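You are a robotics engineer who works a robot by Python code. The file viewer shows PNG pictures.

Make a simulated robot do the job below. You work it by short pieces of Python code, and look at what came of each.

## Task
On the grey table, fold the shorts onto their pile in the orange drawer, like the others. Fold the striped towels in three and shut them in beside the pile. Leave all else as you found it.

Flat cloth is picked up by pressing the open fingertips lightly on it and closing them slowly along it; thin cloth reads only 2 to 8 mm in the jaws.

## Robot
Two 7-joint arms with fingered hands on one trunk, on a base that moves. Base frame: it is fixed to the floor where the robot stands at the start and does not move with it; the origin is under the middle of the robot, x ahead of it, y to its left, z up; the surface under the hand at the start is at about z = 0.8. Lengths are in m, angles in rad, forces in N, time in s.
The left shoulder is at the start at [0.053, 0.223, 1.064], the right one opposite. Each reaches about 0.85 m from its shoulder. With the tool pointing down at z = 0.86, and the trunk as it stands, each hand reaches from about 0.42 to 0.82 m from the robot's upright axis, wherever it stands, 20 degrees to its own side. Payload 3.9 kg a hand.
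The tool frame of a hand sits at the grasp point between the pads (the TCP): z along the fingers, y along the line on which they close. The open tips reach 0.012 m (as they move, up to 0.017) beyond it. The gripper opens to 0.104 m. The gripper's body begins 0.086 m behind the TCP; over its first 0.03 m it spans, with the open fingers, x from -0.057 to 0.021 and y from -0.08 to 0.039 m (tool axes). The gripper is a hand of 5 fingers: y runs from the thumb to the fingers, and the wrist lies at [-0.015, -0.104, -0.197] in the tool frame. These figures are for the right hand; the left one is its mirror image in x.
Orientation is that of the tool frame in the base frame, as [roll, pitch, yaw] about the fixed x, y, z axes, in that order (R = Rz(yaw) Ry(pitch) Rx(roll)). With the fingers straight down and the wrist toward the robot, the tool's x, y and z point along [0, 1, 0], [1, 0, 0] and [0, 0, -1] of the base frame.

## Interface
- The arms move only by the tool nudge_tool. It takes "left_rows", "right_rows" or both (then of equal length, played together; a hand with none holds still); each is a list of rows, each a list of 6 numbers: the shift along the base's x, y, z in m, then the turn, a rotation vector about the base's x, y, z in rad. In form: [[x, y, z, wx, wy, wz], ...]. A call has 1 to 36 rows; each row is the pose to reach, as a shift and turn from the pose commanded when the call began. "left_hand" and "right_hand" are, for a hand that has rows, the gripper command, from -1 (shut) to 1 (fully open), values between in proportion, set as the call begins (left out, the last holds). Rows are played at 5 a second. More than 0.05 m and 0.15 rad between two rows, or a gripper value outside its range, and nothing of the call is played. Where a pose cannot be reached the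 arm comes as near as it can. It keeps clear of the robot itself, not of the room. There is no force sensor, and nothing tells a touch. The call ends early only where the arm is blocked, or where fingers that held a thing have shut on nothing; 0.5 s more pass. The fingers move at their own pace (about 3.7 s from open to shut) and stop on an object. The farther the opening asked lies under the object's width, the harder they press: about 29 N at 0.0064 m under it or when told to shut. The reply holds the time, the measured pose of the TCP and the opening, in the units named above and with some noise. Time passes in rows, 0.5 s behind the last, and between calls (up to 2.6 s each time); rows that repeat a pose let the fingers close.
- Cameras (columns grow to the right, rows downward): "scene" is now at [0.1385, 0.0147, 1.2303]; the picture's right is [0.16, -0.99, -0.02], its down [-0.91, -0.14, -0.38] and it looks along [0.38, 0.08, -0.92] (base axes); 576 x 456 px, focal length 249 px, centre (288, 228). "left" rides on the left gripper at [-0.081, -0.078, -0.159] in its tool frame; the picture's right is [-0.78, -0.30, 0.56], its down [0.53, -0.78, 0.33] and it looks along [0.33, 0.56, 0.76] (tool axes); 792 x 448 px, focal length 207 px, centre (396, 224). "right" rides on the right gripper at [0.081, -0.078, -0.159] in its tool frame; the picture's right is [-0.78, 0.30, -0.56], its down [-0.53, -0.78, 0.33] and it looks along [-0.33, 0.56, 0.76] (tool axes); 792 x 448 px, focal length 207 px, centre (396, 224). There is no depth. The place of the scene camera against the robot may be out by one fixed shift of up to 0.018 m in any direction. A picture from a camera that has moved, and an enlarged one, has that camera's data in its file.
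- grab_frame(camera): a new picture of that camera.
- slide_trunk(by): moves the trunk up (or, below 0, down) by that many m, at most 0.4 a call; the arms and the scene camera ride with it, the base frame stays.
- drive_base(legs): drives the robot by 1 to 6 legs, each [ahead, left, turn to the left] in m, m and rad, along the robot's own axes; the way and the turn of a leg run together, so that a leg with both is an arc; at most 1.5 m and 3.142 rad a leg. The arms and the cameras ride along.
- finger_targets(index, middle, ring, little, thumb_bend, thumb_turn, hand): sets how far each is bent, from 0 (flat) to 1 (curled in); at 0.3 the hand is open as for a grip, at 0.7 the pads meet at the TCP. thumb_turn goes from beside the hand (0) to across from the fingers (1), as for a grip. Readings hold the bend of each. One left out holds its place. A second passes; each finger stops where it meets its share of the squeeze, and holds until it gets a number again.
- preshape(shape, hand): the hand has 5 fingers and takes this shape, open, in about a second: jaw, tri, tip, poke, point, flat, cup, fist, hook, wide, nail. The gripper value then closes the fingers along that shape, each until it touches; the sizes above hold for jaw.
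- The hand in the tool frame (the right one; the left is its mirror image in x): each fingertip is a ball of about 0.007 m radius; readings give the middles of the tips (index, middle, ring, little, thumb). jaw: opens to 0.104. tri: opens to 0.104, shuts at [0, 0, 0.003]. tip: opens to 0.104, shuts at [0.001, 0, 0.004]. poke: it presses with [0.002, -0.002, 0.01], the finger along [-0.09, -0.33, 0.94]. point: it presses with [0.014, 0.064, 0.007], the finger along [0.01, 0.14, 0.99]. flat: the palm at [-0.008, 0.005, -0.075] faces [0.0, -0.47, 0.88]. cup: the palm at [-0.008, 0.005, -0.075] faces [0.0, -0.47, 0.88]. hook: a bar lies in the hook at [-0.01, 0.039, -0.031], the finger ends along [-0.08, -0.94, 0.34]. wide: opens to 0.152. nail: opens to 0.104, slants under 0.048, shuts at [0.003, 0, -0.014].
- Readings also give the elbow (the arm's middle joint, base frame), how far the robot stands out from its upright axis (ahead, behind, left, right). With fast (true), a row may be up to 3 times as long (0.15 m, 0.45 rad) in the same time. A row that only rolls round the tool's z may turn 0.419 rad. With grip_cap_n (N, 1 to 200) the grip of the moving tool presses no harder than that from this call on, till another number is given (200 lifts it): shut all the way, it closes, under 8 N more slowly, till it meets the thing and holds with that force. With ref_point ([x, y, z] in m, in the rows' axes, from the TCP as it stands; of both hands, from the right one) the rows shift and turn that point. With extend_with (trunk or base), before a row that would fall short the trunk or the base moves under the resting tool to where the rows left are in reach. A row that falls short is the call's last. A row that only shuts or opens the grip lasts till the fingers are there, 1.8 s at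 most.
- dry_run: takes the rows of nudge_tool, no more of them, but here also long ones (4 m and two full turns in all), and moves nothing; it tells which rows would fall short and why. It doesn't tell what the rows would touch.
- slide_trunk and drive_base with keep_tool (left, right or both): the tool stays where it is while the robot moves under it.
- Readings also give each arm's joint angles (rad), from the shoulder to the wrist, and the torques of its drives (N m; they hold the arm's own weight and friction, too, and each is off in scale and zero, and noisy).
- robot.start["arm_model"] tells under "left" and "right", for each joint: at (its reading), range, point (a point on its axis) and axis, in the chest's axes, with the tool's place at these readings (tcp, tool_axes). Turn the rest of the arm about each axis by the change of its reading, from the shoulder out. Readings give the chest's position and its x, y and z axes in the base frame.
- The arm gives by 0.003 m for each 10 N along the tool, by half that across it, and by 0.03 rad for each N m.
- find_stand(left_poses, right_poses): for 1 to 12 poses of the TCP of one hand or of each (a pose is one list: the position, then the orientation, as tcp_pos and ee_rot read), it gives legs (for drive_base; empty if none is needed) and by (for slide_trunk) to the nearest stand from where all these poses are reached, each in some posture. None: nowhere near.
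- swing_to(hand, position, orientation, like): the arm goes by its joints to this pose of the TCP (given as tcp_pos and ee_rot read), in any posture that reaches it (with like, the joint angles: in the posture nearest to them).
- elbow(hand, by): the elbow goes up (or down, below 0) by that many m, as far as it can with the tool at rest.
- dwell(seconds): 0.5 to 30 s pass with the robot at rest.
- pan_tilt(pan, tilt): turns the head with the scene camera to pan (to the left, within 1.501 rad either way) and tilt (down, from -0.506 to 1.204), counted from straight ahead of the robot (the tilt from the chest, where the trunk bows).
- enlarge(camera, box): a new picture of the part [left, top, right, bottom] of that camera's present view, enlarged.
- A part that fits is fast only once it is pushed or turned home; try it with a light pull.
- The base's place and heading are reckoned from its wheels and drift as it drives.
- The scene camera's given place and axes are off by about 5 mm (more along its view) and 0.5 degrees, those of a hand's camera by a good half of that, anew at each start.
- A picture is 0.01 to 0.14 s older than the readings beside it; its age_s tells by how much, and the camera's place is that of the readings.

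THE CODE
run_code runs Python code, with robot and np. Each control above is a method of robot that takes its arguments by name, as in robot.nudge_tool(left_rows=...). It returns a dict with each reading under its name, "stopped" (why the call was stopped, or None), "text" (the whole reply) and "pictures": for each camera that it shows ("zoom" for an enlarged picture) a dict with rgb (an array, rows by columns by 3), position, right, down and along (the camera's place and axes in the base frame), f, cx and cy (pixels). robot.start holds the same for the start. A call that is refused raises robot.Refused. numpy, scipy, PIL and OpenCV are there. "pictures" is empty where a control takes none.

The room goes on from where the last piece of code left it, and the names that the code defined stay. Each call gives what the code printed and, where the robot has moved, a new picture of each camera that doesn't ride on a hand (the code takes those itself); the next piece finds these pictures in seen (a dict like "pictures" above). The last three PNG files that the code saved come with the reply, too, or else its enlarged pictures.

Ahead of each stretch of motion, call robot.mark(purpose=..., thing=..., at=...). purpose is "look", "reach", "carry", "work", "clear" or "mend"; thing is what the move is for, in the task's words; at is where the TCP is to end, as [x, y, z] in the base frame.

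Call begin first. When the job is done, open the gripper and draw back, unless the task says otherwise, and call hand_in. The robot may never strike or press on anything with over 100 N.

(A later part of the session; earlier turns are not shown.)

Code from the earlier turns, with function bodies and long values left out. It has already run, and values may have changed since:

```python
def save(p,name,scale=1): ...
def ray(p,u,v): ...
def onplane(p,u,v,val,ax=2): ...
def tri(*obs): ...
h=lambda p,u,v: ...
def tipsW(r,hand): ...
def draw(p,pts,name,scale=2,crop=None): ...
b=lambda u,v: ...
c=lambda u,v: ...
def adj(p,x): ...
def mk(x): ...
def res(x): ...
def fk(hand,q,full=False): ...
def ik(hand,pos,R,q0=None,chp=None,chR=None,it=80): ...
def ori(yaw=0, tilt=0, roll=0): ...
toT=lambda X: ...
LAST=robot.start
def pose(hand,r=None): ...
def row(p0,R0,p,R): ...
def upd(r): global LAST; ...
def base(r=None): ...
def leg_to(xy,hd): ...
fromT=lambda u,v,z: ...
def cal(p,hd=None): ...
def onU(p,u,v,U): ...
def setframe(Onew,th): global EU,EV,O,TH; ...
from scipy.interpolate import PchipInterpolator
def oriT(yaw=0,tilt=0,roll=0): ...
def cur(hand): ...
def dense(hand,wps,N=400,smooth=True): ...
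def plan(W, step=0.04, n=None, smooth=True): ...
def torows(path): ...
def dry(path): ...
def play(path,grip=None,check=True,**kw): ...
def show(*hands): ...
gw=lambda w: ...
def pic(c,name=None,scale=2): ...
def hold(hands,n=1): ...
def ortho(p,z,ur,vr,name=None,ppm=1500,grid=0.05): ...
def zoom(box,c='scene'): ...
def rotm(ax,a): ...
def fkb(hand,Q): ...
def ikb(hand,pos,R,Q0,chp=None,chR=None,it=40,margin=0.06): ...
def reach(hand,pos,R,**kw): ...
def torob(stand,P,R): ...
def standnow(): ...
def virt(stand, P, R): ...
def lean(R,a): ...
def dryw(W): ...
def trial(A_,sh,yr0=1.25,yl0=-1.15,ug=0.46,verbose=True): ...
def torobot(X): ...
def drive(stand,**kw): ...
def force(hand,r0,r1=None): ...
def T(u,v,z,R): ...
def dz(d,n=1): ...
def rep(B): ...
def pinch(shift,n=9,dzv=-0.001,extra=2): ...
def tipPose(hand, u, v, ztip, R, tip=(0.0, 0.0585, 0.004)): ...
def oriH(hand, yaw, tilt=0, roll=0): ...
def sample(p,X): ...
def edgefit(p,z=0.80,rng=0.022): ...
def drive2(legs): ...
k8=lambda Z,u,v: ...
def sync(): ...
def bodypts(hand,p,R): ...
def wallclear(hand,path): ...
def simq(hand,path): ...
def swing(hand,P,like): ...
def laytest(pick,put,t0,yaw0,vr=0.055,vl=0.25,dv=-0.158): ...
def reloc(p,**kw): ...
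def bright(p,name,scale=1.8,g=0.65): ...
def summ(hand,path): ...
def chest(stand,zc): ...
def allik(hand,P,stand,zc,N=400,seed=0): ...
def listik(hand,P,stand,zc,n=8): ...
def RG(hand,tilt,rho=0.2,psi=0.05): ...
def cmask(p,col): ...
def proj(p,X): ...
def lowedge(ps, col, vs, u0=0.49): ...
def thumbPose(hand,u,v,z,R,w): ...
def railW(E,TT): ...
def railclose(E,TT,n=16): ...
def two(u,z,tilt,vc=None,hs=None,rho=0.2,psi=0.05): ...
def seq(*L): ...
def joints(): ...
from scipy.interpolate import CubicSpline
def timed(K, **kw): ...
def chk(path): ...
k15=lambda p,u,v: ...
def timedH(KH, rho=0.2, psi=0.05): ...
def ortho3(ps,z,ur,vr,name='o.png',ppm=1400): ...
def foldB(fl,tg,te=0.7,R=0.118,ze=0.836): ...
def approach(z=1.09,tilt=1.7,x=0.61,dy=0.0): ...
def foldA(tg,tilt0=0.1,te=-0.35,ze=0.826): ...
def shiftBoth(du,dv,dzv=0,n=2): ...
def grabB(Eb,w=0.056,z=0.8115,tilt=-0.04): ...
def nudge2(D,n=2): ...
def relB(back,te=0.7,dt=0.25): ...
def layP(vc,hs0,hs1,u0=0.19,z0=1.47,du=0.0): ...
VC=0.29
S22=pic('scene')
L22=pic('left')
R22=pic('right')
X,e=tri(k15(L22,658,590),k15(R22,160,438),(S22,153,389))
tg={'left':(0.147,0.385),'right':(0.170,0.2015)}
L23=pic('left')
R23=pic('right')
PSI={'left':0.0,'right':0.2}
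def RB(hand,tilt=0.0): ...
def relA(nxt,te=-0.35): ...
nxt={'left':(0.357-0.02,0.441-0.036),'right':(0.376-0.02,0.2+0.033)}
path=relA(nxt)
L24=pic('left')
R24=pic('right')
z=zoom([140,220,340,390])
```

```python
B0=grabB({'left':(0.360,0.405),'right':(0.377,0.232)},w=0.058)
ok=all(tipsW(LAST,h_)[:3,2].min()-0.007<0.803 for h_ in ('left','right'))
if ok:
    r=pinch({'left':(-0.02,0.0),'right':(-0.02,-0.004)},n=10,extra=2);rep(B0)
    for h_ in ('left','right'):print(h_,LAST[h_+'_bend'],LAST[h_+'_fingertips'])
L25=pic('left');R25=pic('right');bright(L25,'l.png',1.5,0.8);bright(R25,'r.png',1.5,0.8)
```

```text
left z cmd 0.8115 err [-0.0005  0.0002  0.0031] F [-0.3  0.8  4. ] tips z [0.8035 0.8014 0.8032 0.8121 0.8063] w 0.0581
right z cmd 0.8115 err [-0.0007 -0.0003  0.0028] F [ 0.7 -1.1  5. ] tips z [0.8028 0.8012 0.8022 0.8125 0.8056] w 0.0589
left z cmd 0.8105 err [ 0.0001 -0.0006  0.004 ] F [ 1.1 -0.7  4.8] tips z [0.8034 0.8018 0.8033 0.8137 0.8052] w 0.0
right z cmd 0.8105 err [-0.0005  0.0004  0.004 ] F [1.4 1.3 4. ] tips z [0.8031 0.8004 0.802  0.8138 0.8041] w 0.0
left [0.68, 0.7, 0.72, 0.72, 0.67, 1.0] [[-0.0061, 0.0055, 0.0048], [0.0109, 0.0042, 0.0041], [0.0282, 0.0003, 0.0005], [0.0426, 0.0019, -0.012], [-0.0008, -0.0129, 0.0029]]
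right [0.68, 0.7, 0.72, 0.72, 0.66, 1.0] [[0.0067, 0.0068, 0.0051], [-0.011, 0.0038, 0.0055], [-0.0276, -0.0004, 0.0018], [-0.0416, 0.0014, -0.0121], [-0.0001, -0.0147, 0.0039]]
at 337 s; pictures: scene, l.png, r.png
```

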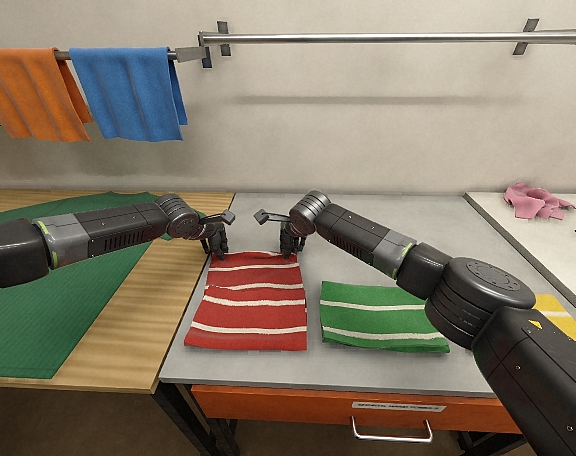

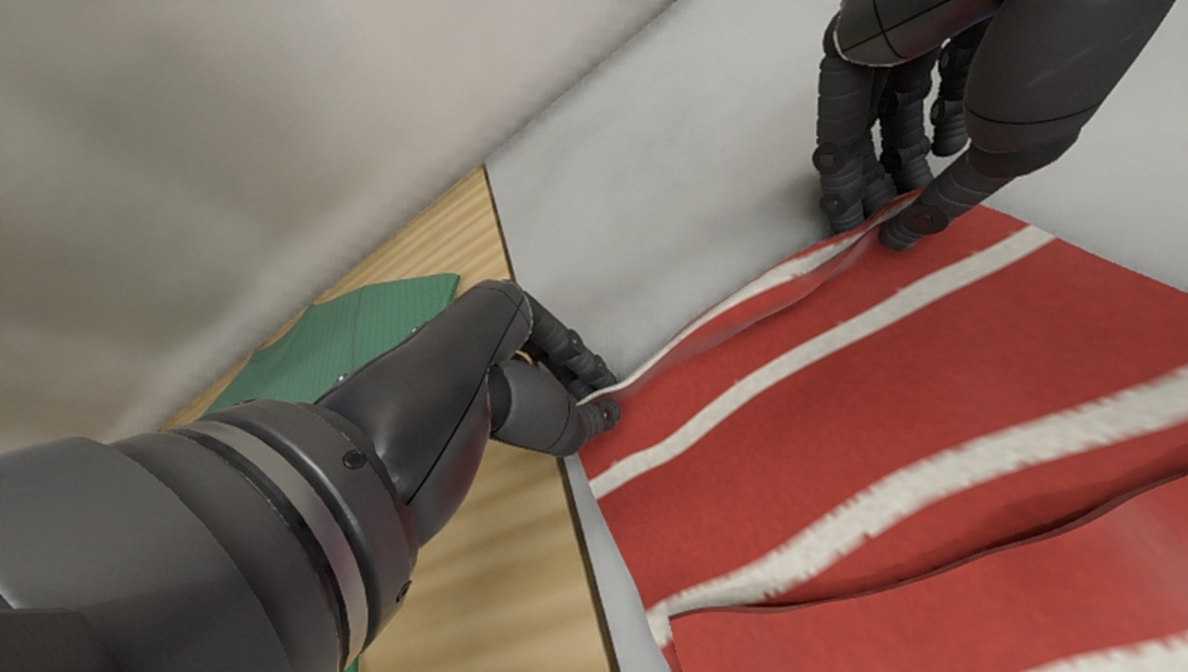

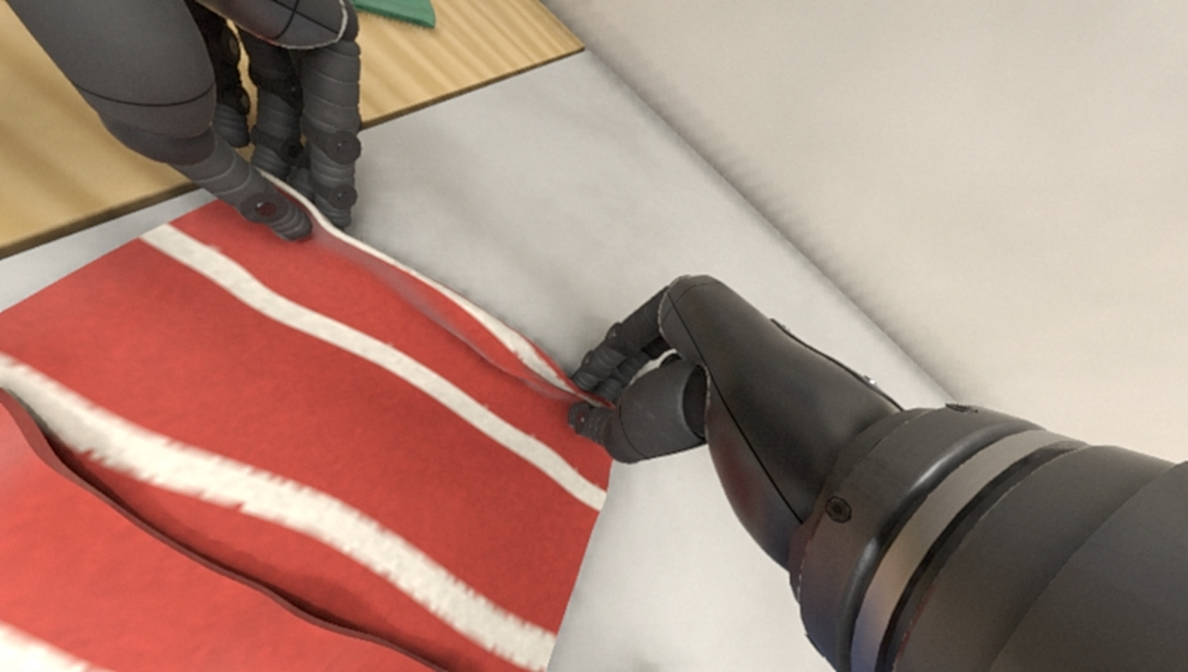

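```python
def foldB2(fl,tg,te=0.7,R=0.108,ze=0.835):
    out={}
    for h_,(u,v) in tg.items():
        p0=toT(cur(h_)[0]);f=fl[h_];dv=v-p0[1]
        K=np.array([(0,*p0,-0.04),(0.4,p0[0],p0[1],0.817,-0.04),(0.9,p0[0]-0.006,p0[1],0.84,0.03),(1.5,f+0.066,p0[1]+0.25*dv,0.81+0.8*R,0.15),(2.2,f,p0[1]+0.5*dv,0.81+R,0.35),(2.9,(f+u)/2-0.015,p0[1]+0.8*dv,0.81+0.7*R,0.55),(3.8,u,v,ze,te)])
        cs=CubicSpline(K[:,0],K[:,1:],bc_type='clamped')
        out[h_]=[T(*cs(t)[:3],RG(h_,cs(t)[3],0.13,np.interp(t,[1,3.5],[PSI[h_],0.12]))) for t in np.arange(1,20)/5]
    return out
path=foldB2({'left':0.208,'right':0.213},{'left':(0.108,0.383),'right':(0.096,0.204)},R=0.108);chk(path)
robot.mark(purpose='work',thing='striped towel (red)',at=list(map(float,fromT(0.102,0.294,0.835))))
r=play(path);show();joints()
L26=pic('left');R26=pic('right');bright(L26,'l.png',1.5,0.8);bright(R26,'r.png',1.5,0.8)
z=zoom([140,230,340,400]);save(z,'z.png',1.6)
```

```text
left 19 step 0.024 rot 0.061 ('err 0.0000', 'qmin', array([ 1.43,  0.59, -2.  ,  1.22, -0.51, -1.08,  0.79]), 'qmax', array([ 1.96,  1.15, -1.92,  2.37,  1.41, -0.71,  1.89]), 'elbow zmin 1.038', 'wrist zmin 0.919', 'qend', array([ 1.43,  1.14, -2.  ,  2.36, -0.51, -1.08,  1.89]))
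right 19 step 0.027 rot 0.061 ('err 0.0000', 'qmin', array([ 1.27,  0.1 , -1.83,  0.91, -0.32, -1.74,  0.75]), 'qmax', array([ 1.55,  0.43, -1.37,  2.22,  0.99, -1.02,  1.72]), 'elbow zmin 0.954', 'wrist zmin 0.919', 'qend', array([ 1.27,  0.39, -1.83,  2.21, -0.32, -1.74,  1.72]))
every row is in reach
left T [0.1069 0.3828 0.8354] err [-0.0011  0.      0.0004] rot [-0.003  0.004  0.001] w 0.0 tq [8.98, 2.1, 5.49, 2.78, -1.04, -0.61, -0.04]
right T [0.0956 0.2038 0.8355] err [-0.0004 -0.0001  0.0005] rot [0.    0.005 0.005] w 0.0 tq [12.37, 1.78, 5.63, 2.41, -1.06, -0.47, -0.01]
left [1.435, 1.138, -1.998, 2.365, -0.499, -1.089, 1.887] elbow [-0.18   0.701  1.038]
right [1.257, 0.398, -1.812, 2.225, -0.323, -1.731, 1.696] elbow [-0.014 -0.138  0.95 ]
at 341 s; pictures: scene, l.png, r.png, z.png
```

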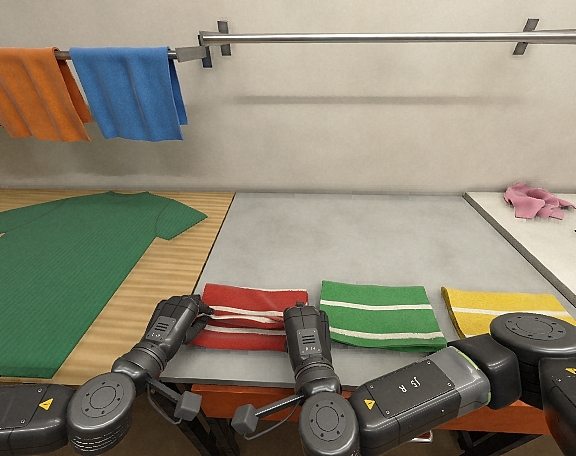

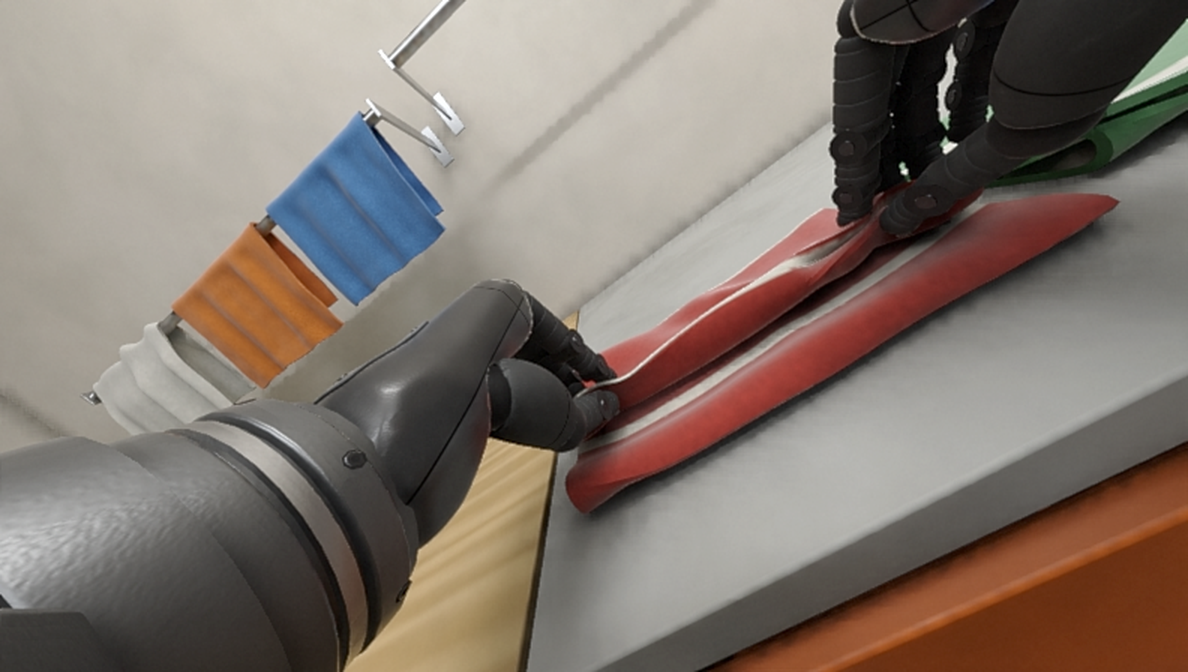

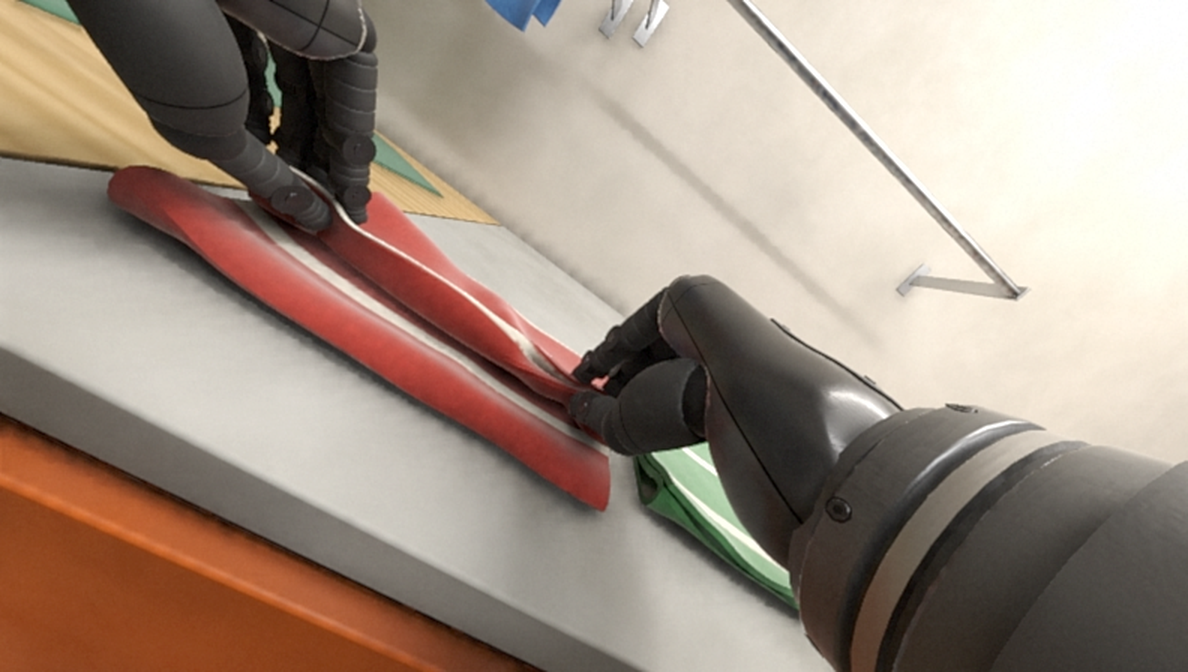

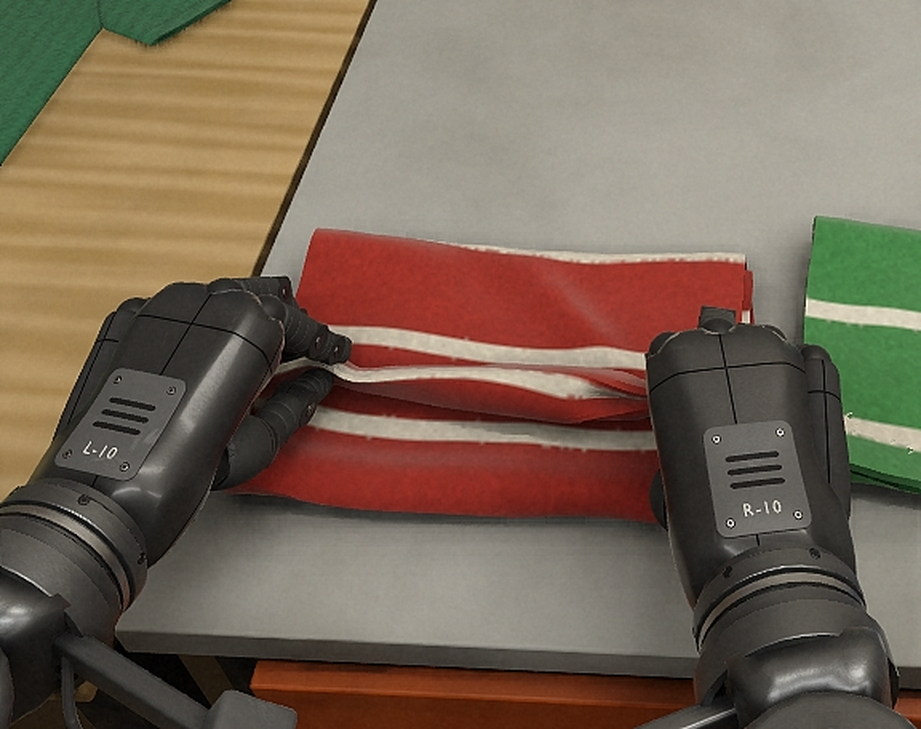

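```python
for bl,dt in ((0.052,0.25),(0.048,0.32),(0.04,0.35)):
    path=relB({'left':bl,'right':0.055},dt=dt)
    t=dry(path);print(bl,dt,t[:120])
    if 'every row is in reach' in t:break
robot.mark(purpose='clear',thing='striped towel (red)',at=list(map(float,fromT(0.05,0.294,0.867))))
r=play(path,{'left':gw(0.06),'right':gw(0.06)});show();joints()
L26=pic('left');R26=pic('right');bright(L26,'l.png',1.5,0.8);bright(R26,'r.png',1.5,0.8)
z=zoom([140,230,340,400]);save(z,'z.png',1.6)
```

```text
0.052 0.25 every row is in reach
left T [0.0557 0.3913 0.8672] err [-0.0003  0.0003  0.0002] rot [ 0.001  0.    -0.001] w 0.0601 tq [6.48, 2.77, 4.54, 4.33, -1.2, -0.38, 0.08]
right T [0.0406 0.1954 0.8675] err [-0.0005 -0.0005  0.0005] rot [ 0.003 -0.    -0.001] w 0.0601 tq [10.27, 0.2, 4.43, 3.7, -1.12, 0.02, 0.02]
left [1.269, 1.236, -2.059, 2.478, -0.983, -1.262, 1.95] elbow [-0.217  0.714  1.026]
right [1.108, 0.358, -1.906, 2.33, -0.789, -1.925, 1.522] elbow [-0.034 -0.127  0.907]
at 345 s; pictures: scene, l.png, r.png, z.png
```

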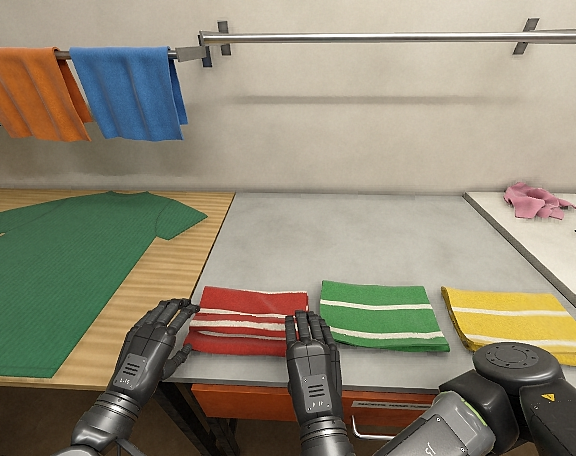

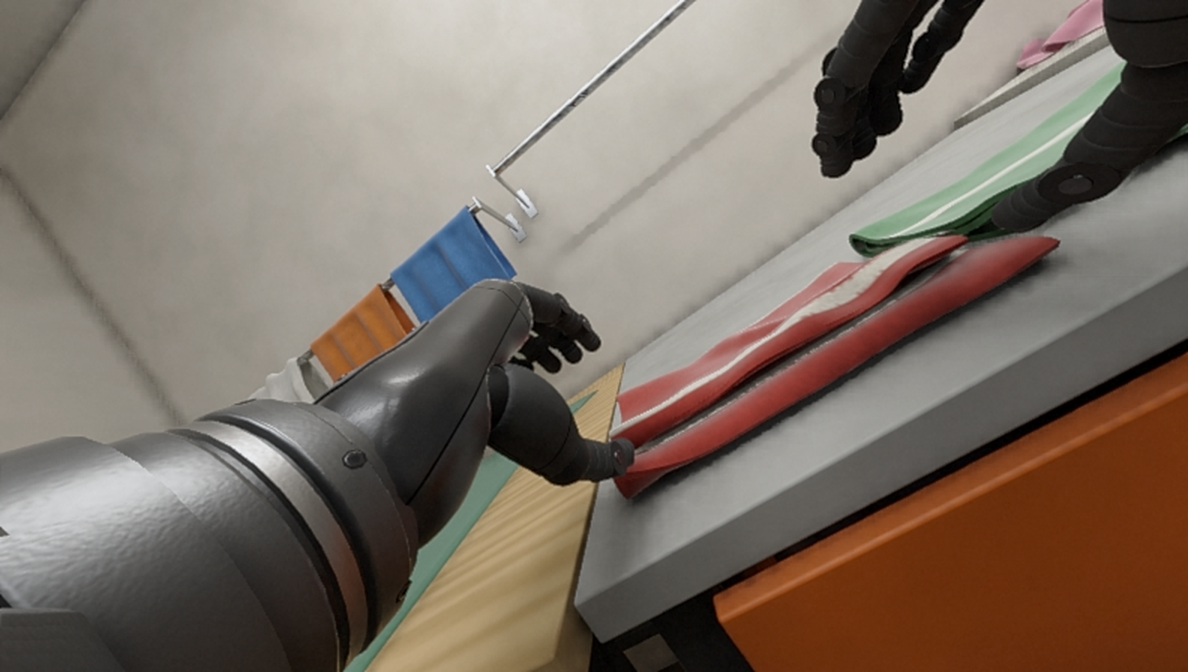

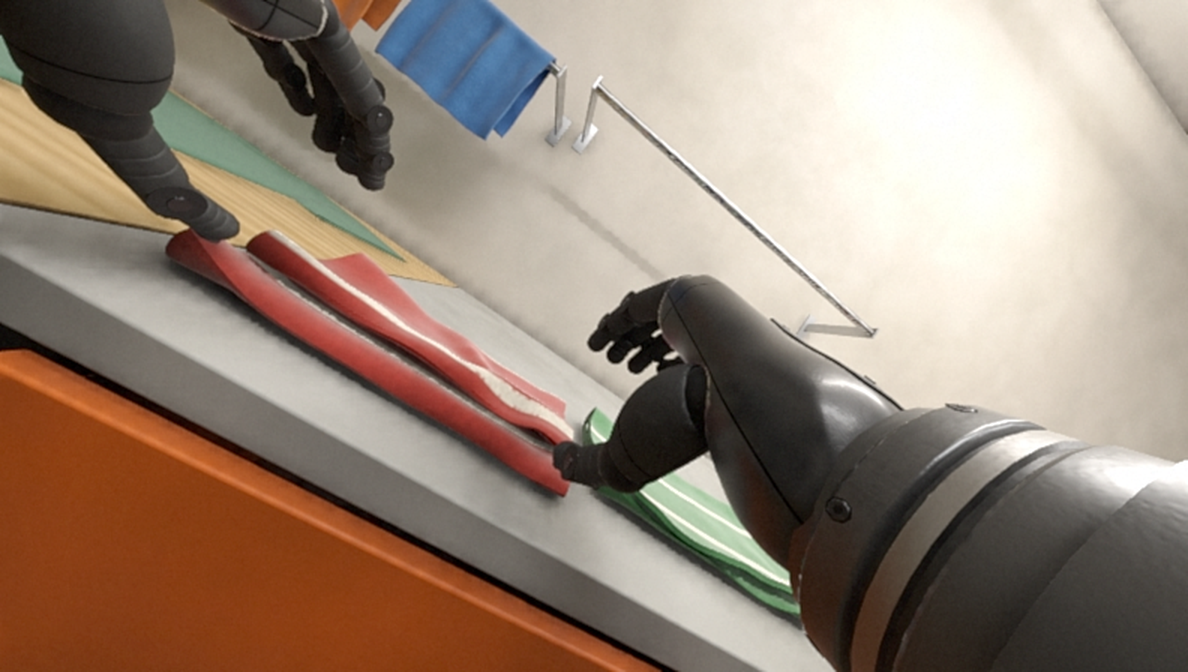

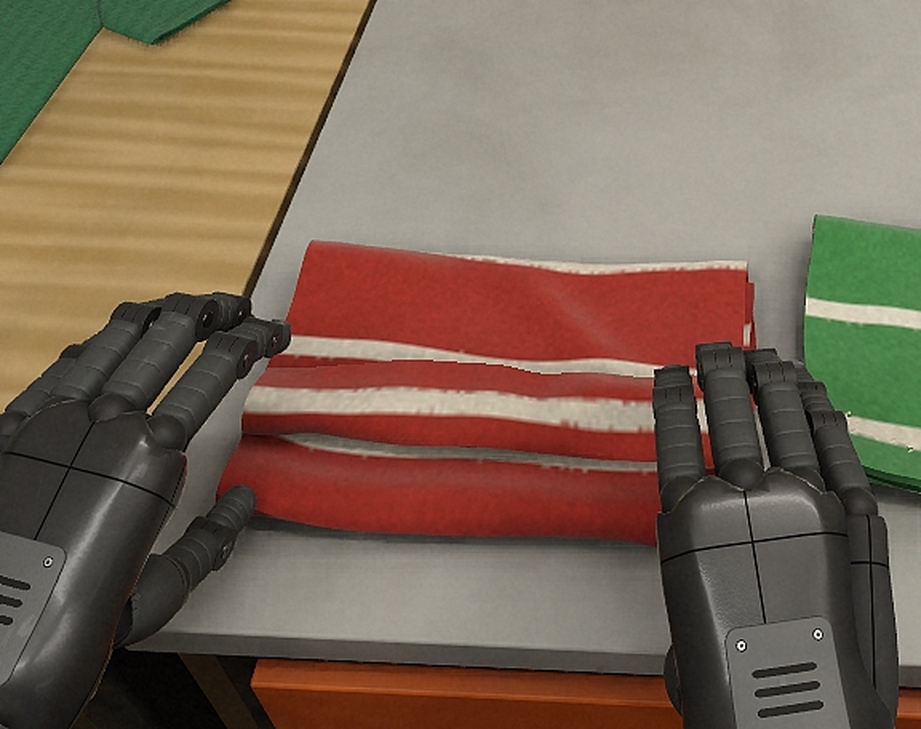

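```python
Za=zoom([100,130,400,345],'right');bright(Za,'a.png',1.6,0.6)
Zb=zoom([400,130,720,345],'left');bright(Zb,'b.png',1.6,0.6)
Zc=zoom([175,270,325,370]);bright(Zc,'c.png',2,0.6)
print(Za['rgb'].shape,Zb['rgb'].shape)
```

```text
(448, 792, 3) (448, 792, 3)
at 345 s; pictures: a.png, b.png, c.png
```

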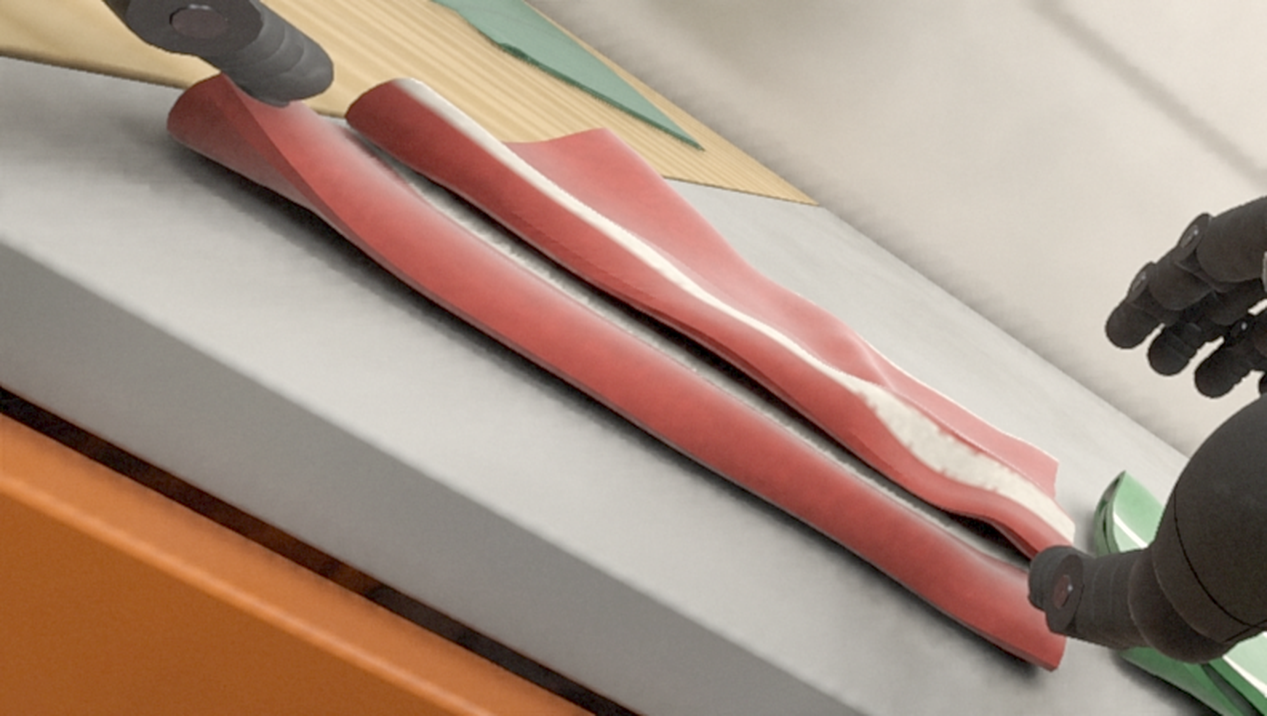

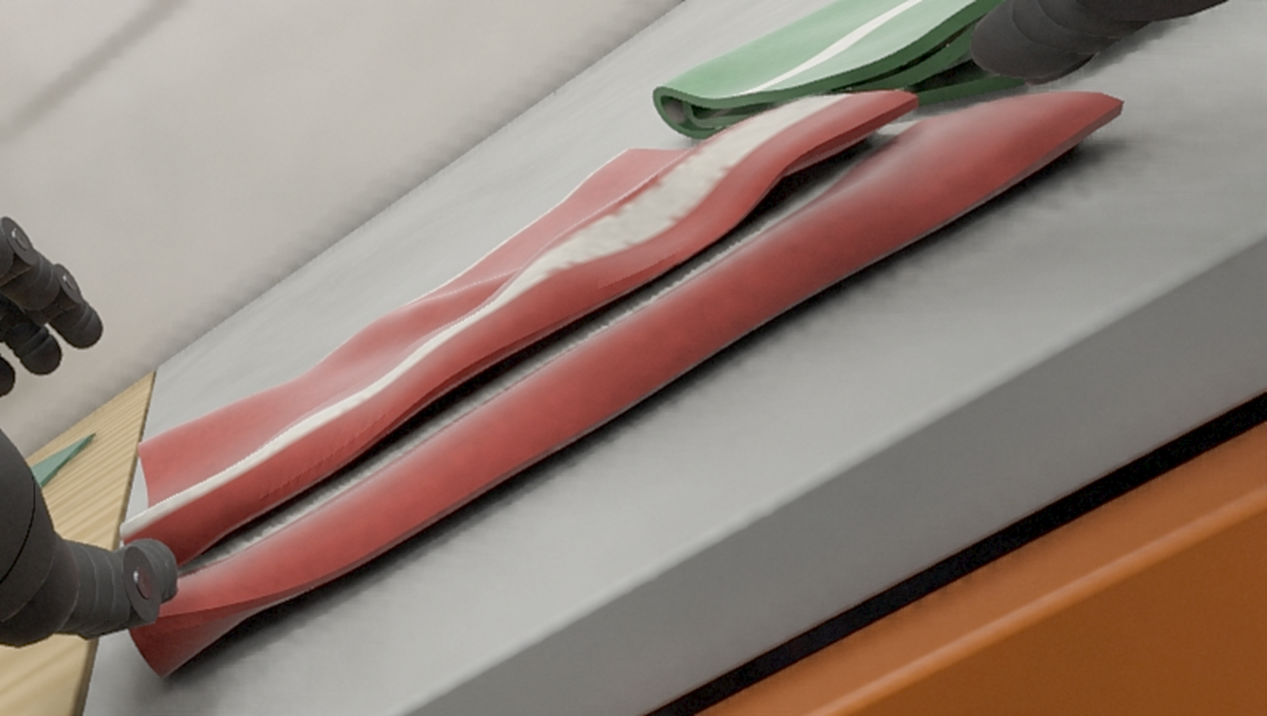

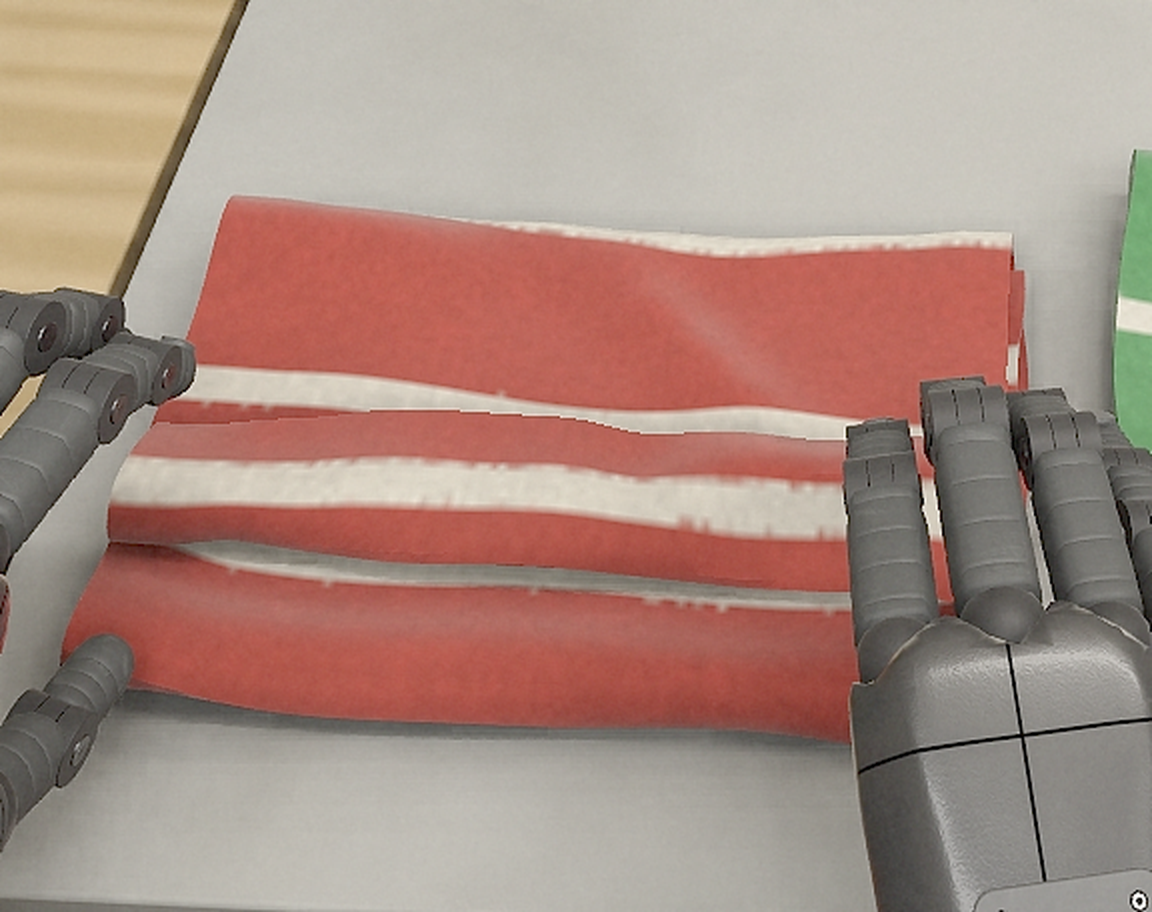

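```python
k16=lambda p,u,v:(p,u/1.6,v/1.6)
for nm,o in {'tab stripe near L':[k16(Za,392,80),h(Zc,111,502),k16(Zb,121,538)],'crest L':[k16(Za,346,120),h(Zc,108,540)],'foldB top L':[k16(Za,606,128),h(Zc,232,197),k16(Zb,138,446)],
  'foldB top R':[k16(Za,1058,460),h(Zc,1013,240),k16(Zb,632,150)],'foldA L':[k16(Za,166,130),k16(Zb,163,678)],'foldA R':[k16(Za,1058,668),k16(Zb,1124,105)],
  'stripe step':[k16(Za,845,374),k16(Zb,528,268)]}.items():
    X,e=tri(*o);print(nm,toT(X).round(4),e)
# section along the stripe's near border
for (x,y) in ((300,507),(500,507),(700,528),(830,540)):
    for z_ in (0.82,0.825,0.83,0.835):
        X=onplane(Zc,x/2,y/2,z_);print((x,y),z_,toT(X).round(3),(proj(Za,X)*1.6).round(),(proj(Zb,X)*1.6).round())
ortho(Zc,0.82,(0.0,0.24),(0.13,0.46),'o.png',ppm=3000)
```

```text
tab stripe near L [0.0823 0.412  0.833 ] [0.0024, 0.0018, 0.0007]
crest L [0.0818 0.4163 0.8162] [0.0013, 0.0013]
foldB top L [0.1824 0.4119 0.8355] [0.004, 0.0034, 0.0009]
foldB top R [0.1882 0.1705 0.8222] [0.0017, 0.0007, 0.0011]
foldA L [0.0368 0.4093 0.8102] [0.0007, 0.0007]
foldA R [0.0415 0.17   0.8073] [0.0016, 0.0016]
stripe step [0.0782 0.2675 0.8345] [0.002, 0.002]
(300, 507) 0.82 [0.092 0.365 0.82 ] [557. 222.] [264. 484.]
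(300, 507) 0.825 [0.089 0.363 0.825] [566. 212.] [261. 472.]
(300, 507) 0.83 [0.086 0.361 0.83 ] [575. 201.] [257. 459.]
(300, 507) 0.835 [0.083 0.36  0.835] [584. 190.] [254. 445.]
(500, 507) 0.82 [0.094 0.31  0.82 ] [720. 322.] [409. 389.]
(500, 507) 0.825 [0.091 0.309 0.825] [728. 313.] [407. 376.]
(500, 507) 0.83 [0.088 0.308 0.83 ] [737. 303.] [404. 362.]
(500, 507) 0.835 [0.085 0.307 0.835] [746. 293.] [400. 348.]
(700, 528) 0.82 [0.091 0.255 0.82 ] [864. 418.] [577. 288.]
(700, 528) 0.825 [0.088 0.255 0.825] [873. 409.] [575. 274.]
(700, 528) 0.83 [0.085 0.254 0.83 ] [881. 399.] [573. 259.]
(700, 528) 0.835 [0.082 0.254 0.835] [890. 390.] [570. 243.]
(830, 540) 0.82 [0.089 0.22  0.82 ] [953. 477.] [695. 217.]
(830, 540) 0.825 [0.086 0.22  0.825] [962. 468.] [693. 201.]
(830, 540) 0.83 [0.083 0.22  0.83 ] [970. 458.] [691. 185.]
(830, 540) 0.835 [0.08  0.22  0.835] [979. 449.] [689. 169.]
at 345 s; pictures: o.png
```

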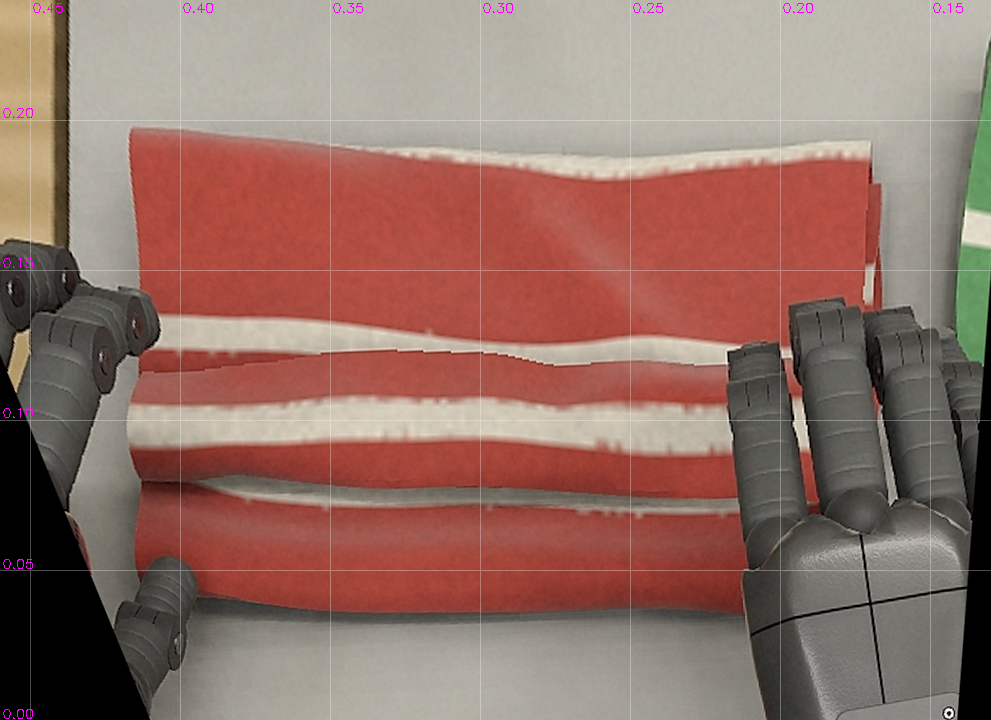

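```python
tipo=(0.0,0.037,0.004)
def RS(h_,t=-0.15): return lean(oriH(h_,0.15,0,0.1),t)
VS={'left':0.358,'right':0.212}
W={}
for h_ in VS:
    p0=toT(cur(h_)[0])
    W[h_]=[T(p0[0]+0.035,p0[1],0.895,RS(h_,0.6)),tipPose(h_,0.135,VS[h_],0.865,RS(h_,0.05),tipo),tipPose(h_,0.135,VS[h_],0.821,RS(h_),tipo)]
p1=plan(W,step=0.03)
S_={h_:[tipPose(h_,u,VS[h_],z_,RS(h_),tipo) for u,z_ in [(0.127,0.820),(0.118,0.820),(0.108,0.820),(0.098,0.822),(0.088,0.824),(0.078,0.827),(0.068,0.831),(0.06,0.838),(0.055,0.852),(0.055,0.875)]] for h_ in VS}
chk({h_:p1[h_]+S_[h_] for h_ in VS})
```

```text
left 22 step 0.023 rot 0.092 ('err 0.0081', 'qmin', array([ 1.37,  0.94, -2.01,  2.1 , -0.76, -1.16,  1.17]), 'qmax', array([ 2.02,  1.27, -1.88,  2.49,  1.23, -0.98,  1.9 ]), 'elbow zmin 1.040', 'wrist zmin 0.927', 'qend', array([ 2.02,  1.08, -1.88,  2.4 ,  1.23, -1.14,  1.26]))
right 22 step 0.023 rot 0.092 ('err 0.0000', 'qmin', array([ 1.13,  0.28, -1.8 ,  1.96, -0.61, -1.99,  1.23]), 'qmax', array([ 1.21,  0.39, -1.07,  2.38,  0.81, -1.71,  1.49]), 'elbow zmin 0.917', 'wrist zmin 0.930', 'qend', array([ 1.21,  0.28, -1.07,  2.22,  0.81, -1.99,  1.44]))
left hand would fall short: row 2, 3, 4, 5, 6, 7, 8 (row 2: joint 4 at its end (1 is at the shoulder); short by 0.014 m and 0.087 rad; another posture of the arm reaches the last pose; with extend_with the robot looks for a place from which the rows are in reach)
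at 345 s; pictures: scene
```

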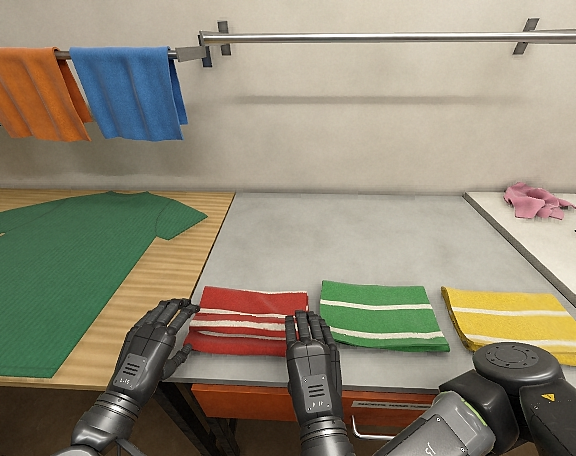

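```python
W={}
for h_ in VS:
    p0=toT(cur(h_)[0])
    W[h_]=[T(0.095,p0[1],0.885,RS(h_,0.9)),T(0.135,(p0[1]+VS[h_])/2,0.89,RS(h_,0.45)),tipPose(h_,0.145,VS[h_],0.862,RS(h_,0.0),tipo),tipPose(h_,0.137,VS[h_],0.821,RS(h_),tipo)]
p1=plan(W,step=0.03);chk({h_:p1[h_]+S_[h_] for h_ in VS})
robot.mark(purpose='mend',thing='striped towel (red), turned-back edge',at=list(map(float,S_['left'][-1][0])))
r=play({h_:p1[h_]+S_[h_] for h_ in VS});show();joints()
L26=pic('left');R26=pic('right');bright(L26,'l.png',1.5,0.7);bright(R26,'r.png',1.5,0.7)
z=zoom([140,230,340,400]);bright(z,'z.png',1.6,0.7)
```

```text
left 23 step 0.027 rot 0.095 ('err 0.0000', 'qmin', array([ 1.35,  0.93, -2.01,  2.09, -0.84, -1.2 ,  1.17]), 'qmax', array([ 2.05,  1.23, -1.9 ,  2.46,  1.23, -0.97,  1.91]), 'elbow zmin 1.034', 'wrist zmin 0.917', 'qend', array([ 2.05,  1.08, -1.91,  2.4 ,  1.23, -1.13,  1.27]))
right 23 step 0.035 rot 0.095 ('err 0.0000', 'qmin', array([ 1.17,  0.32, -1.82,  1.95, -0.65, -1.91,  1.3 ]), 'qmax', array([ 1.32,  0.42, -1.15,  2.3 ,  0.88, -1.64,  1.52]), 'elbow zmin 0.926', 'wrist zmin 0.917', 'qend', array([ 1.3 ,  0.32, -1.15,  2.22,  0.88, -1.91,  1.51]))
every row is in reach
left T [0.0192 0.3639 0.8914] err [-0.0002  0.      0.    ] rot [-0.002 -0.001 -0.004] w 0.0601 tq [10.22, -2.91, 6.3, -0.4, -0.6, 0.25, 0.01]
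right T [0.0194 0.2052 0.8914] err [-0.0002 -0.0009  0.    ] rot [-0.002  0.002 -0.001] w 0.0601 tq [12.79, 0.81, 5.94, 0.38, -0.64, 0.08, -0.07]
left [2.079, 1.073, -1.943, 2.407, 1.23, -1.119, 1.278] elbow [-0.163  0.691  1.144]
right [1.426, 0.368, -1.269, 2.227, 0.969, -1.808, 1.604] elbow [ 0.011 -0.127  1.009]
at 350 s; pictures: scene, l.png, r.png, z.png
```

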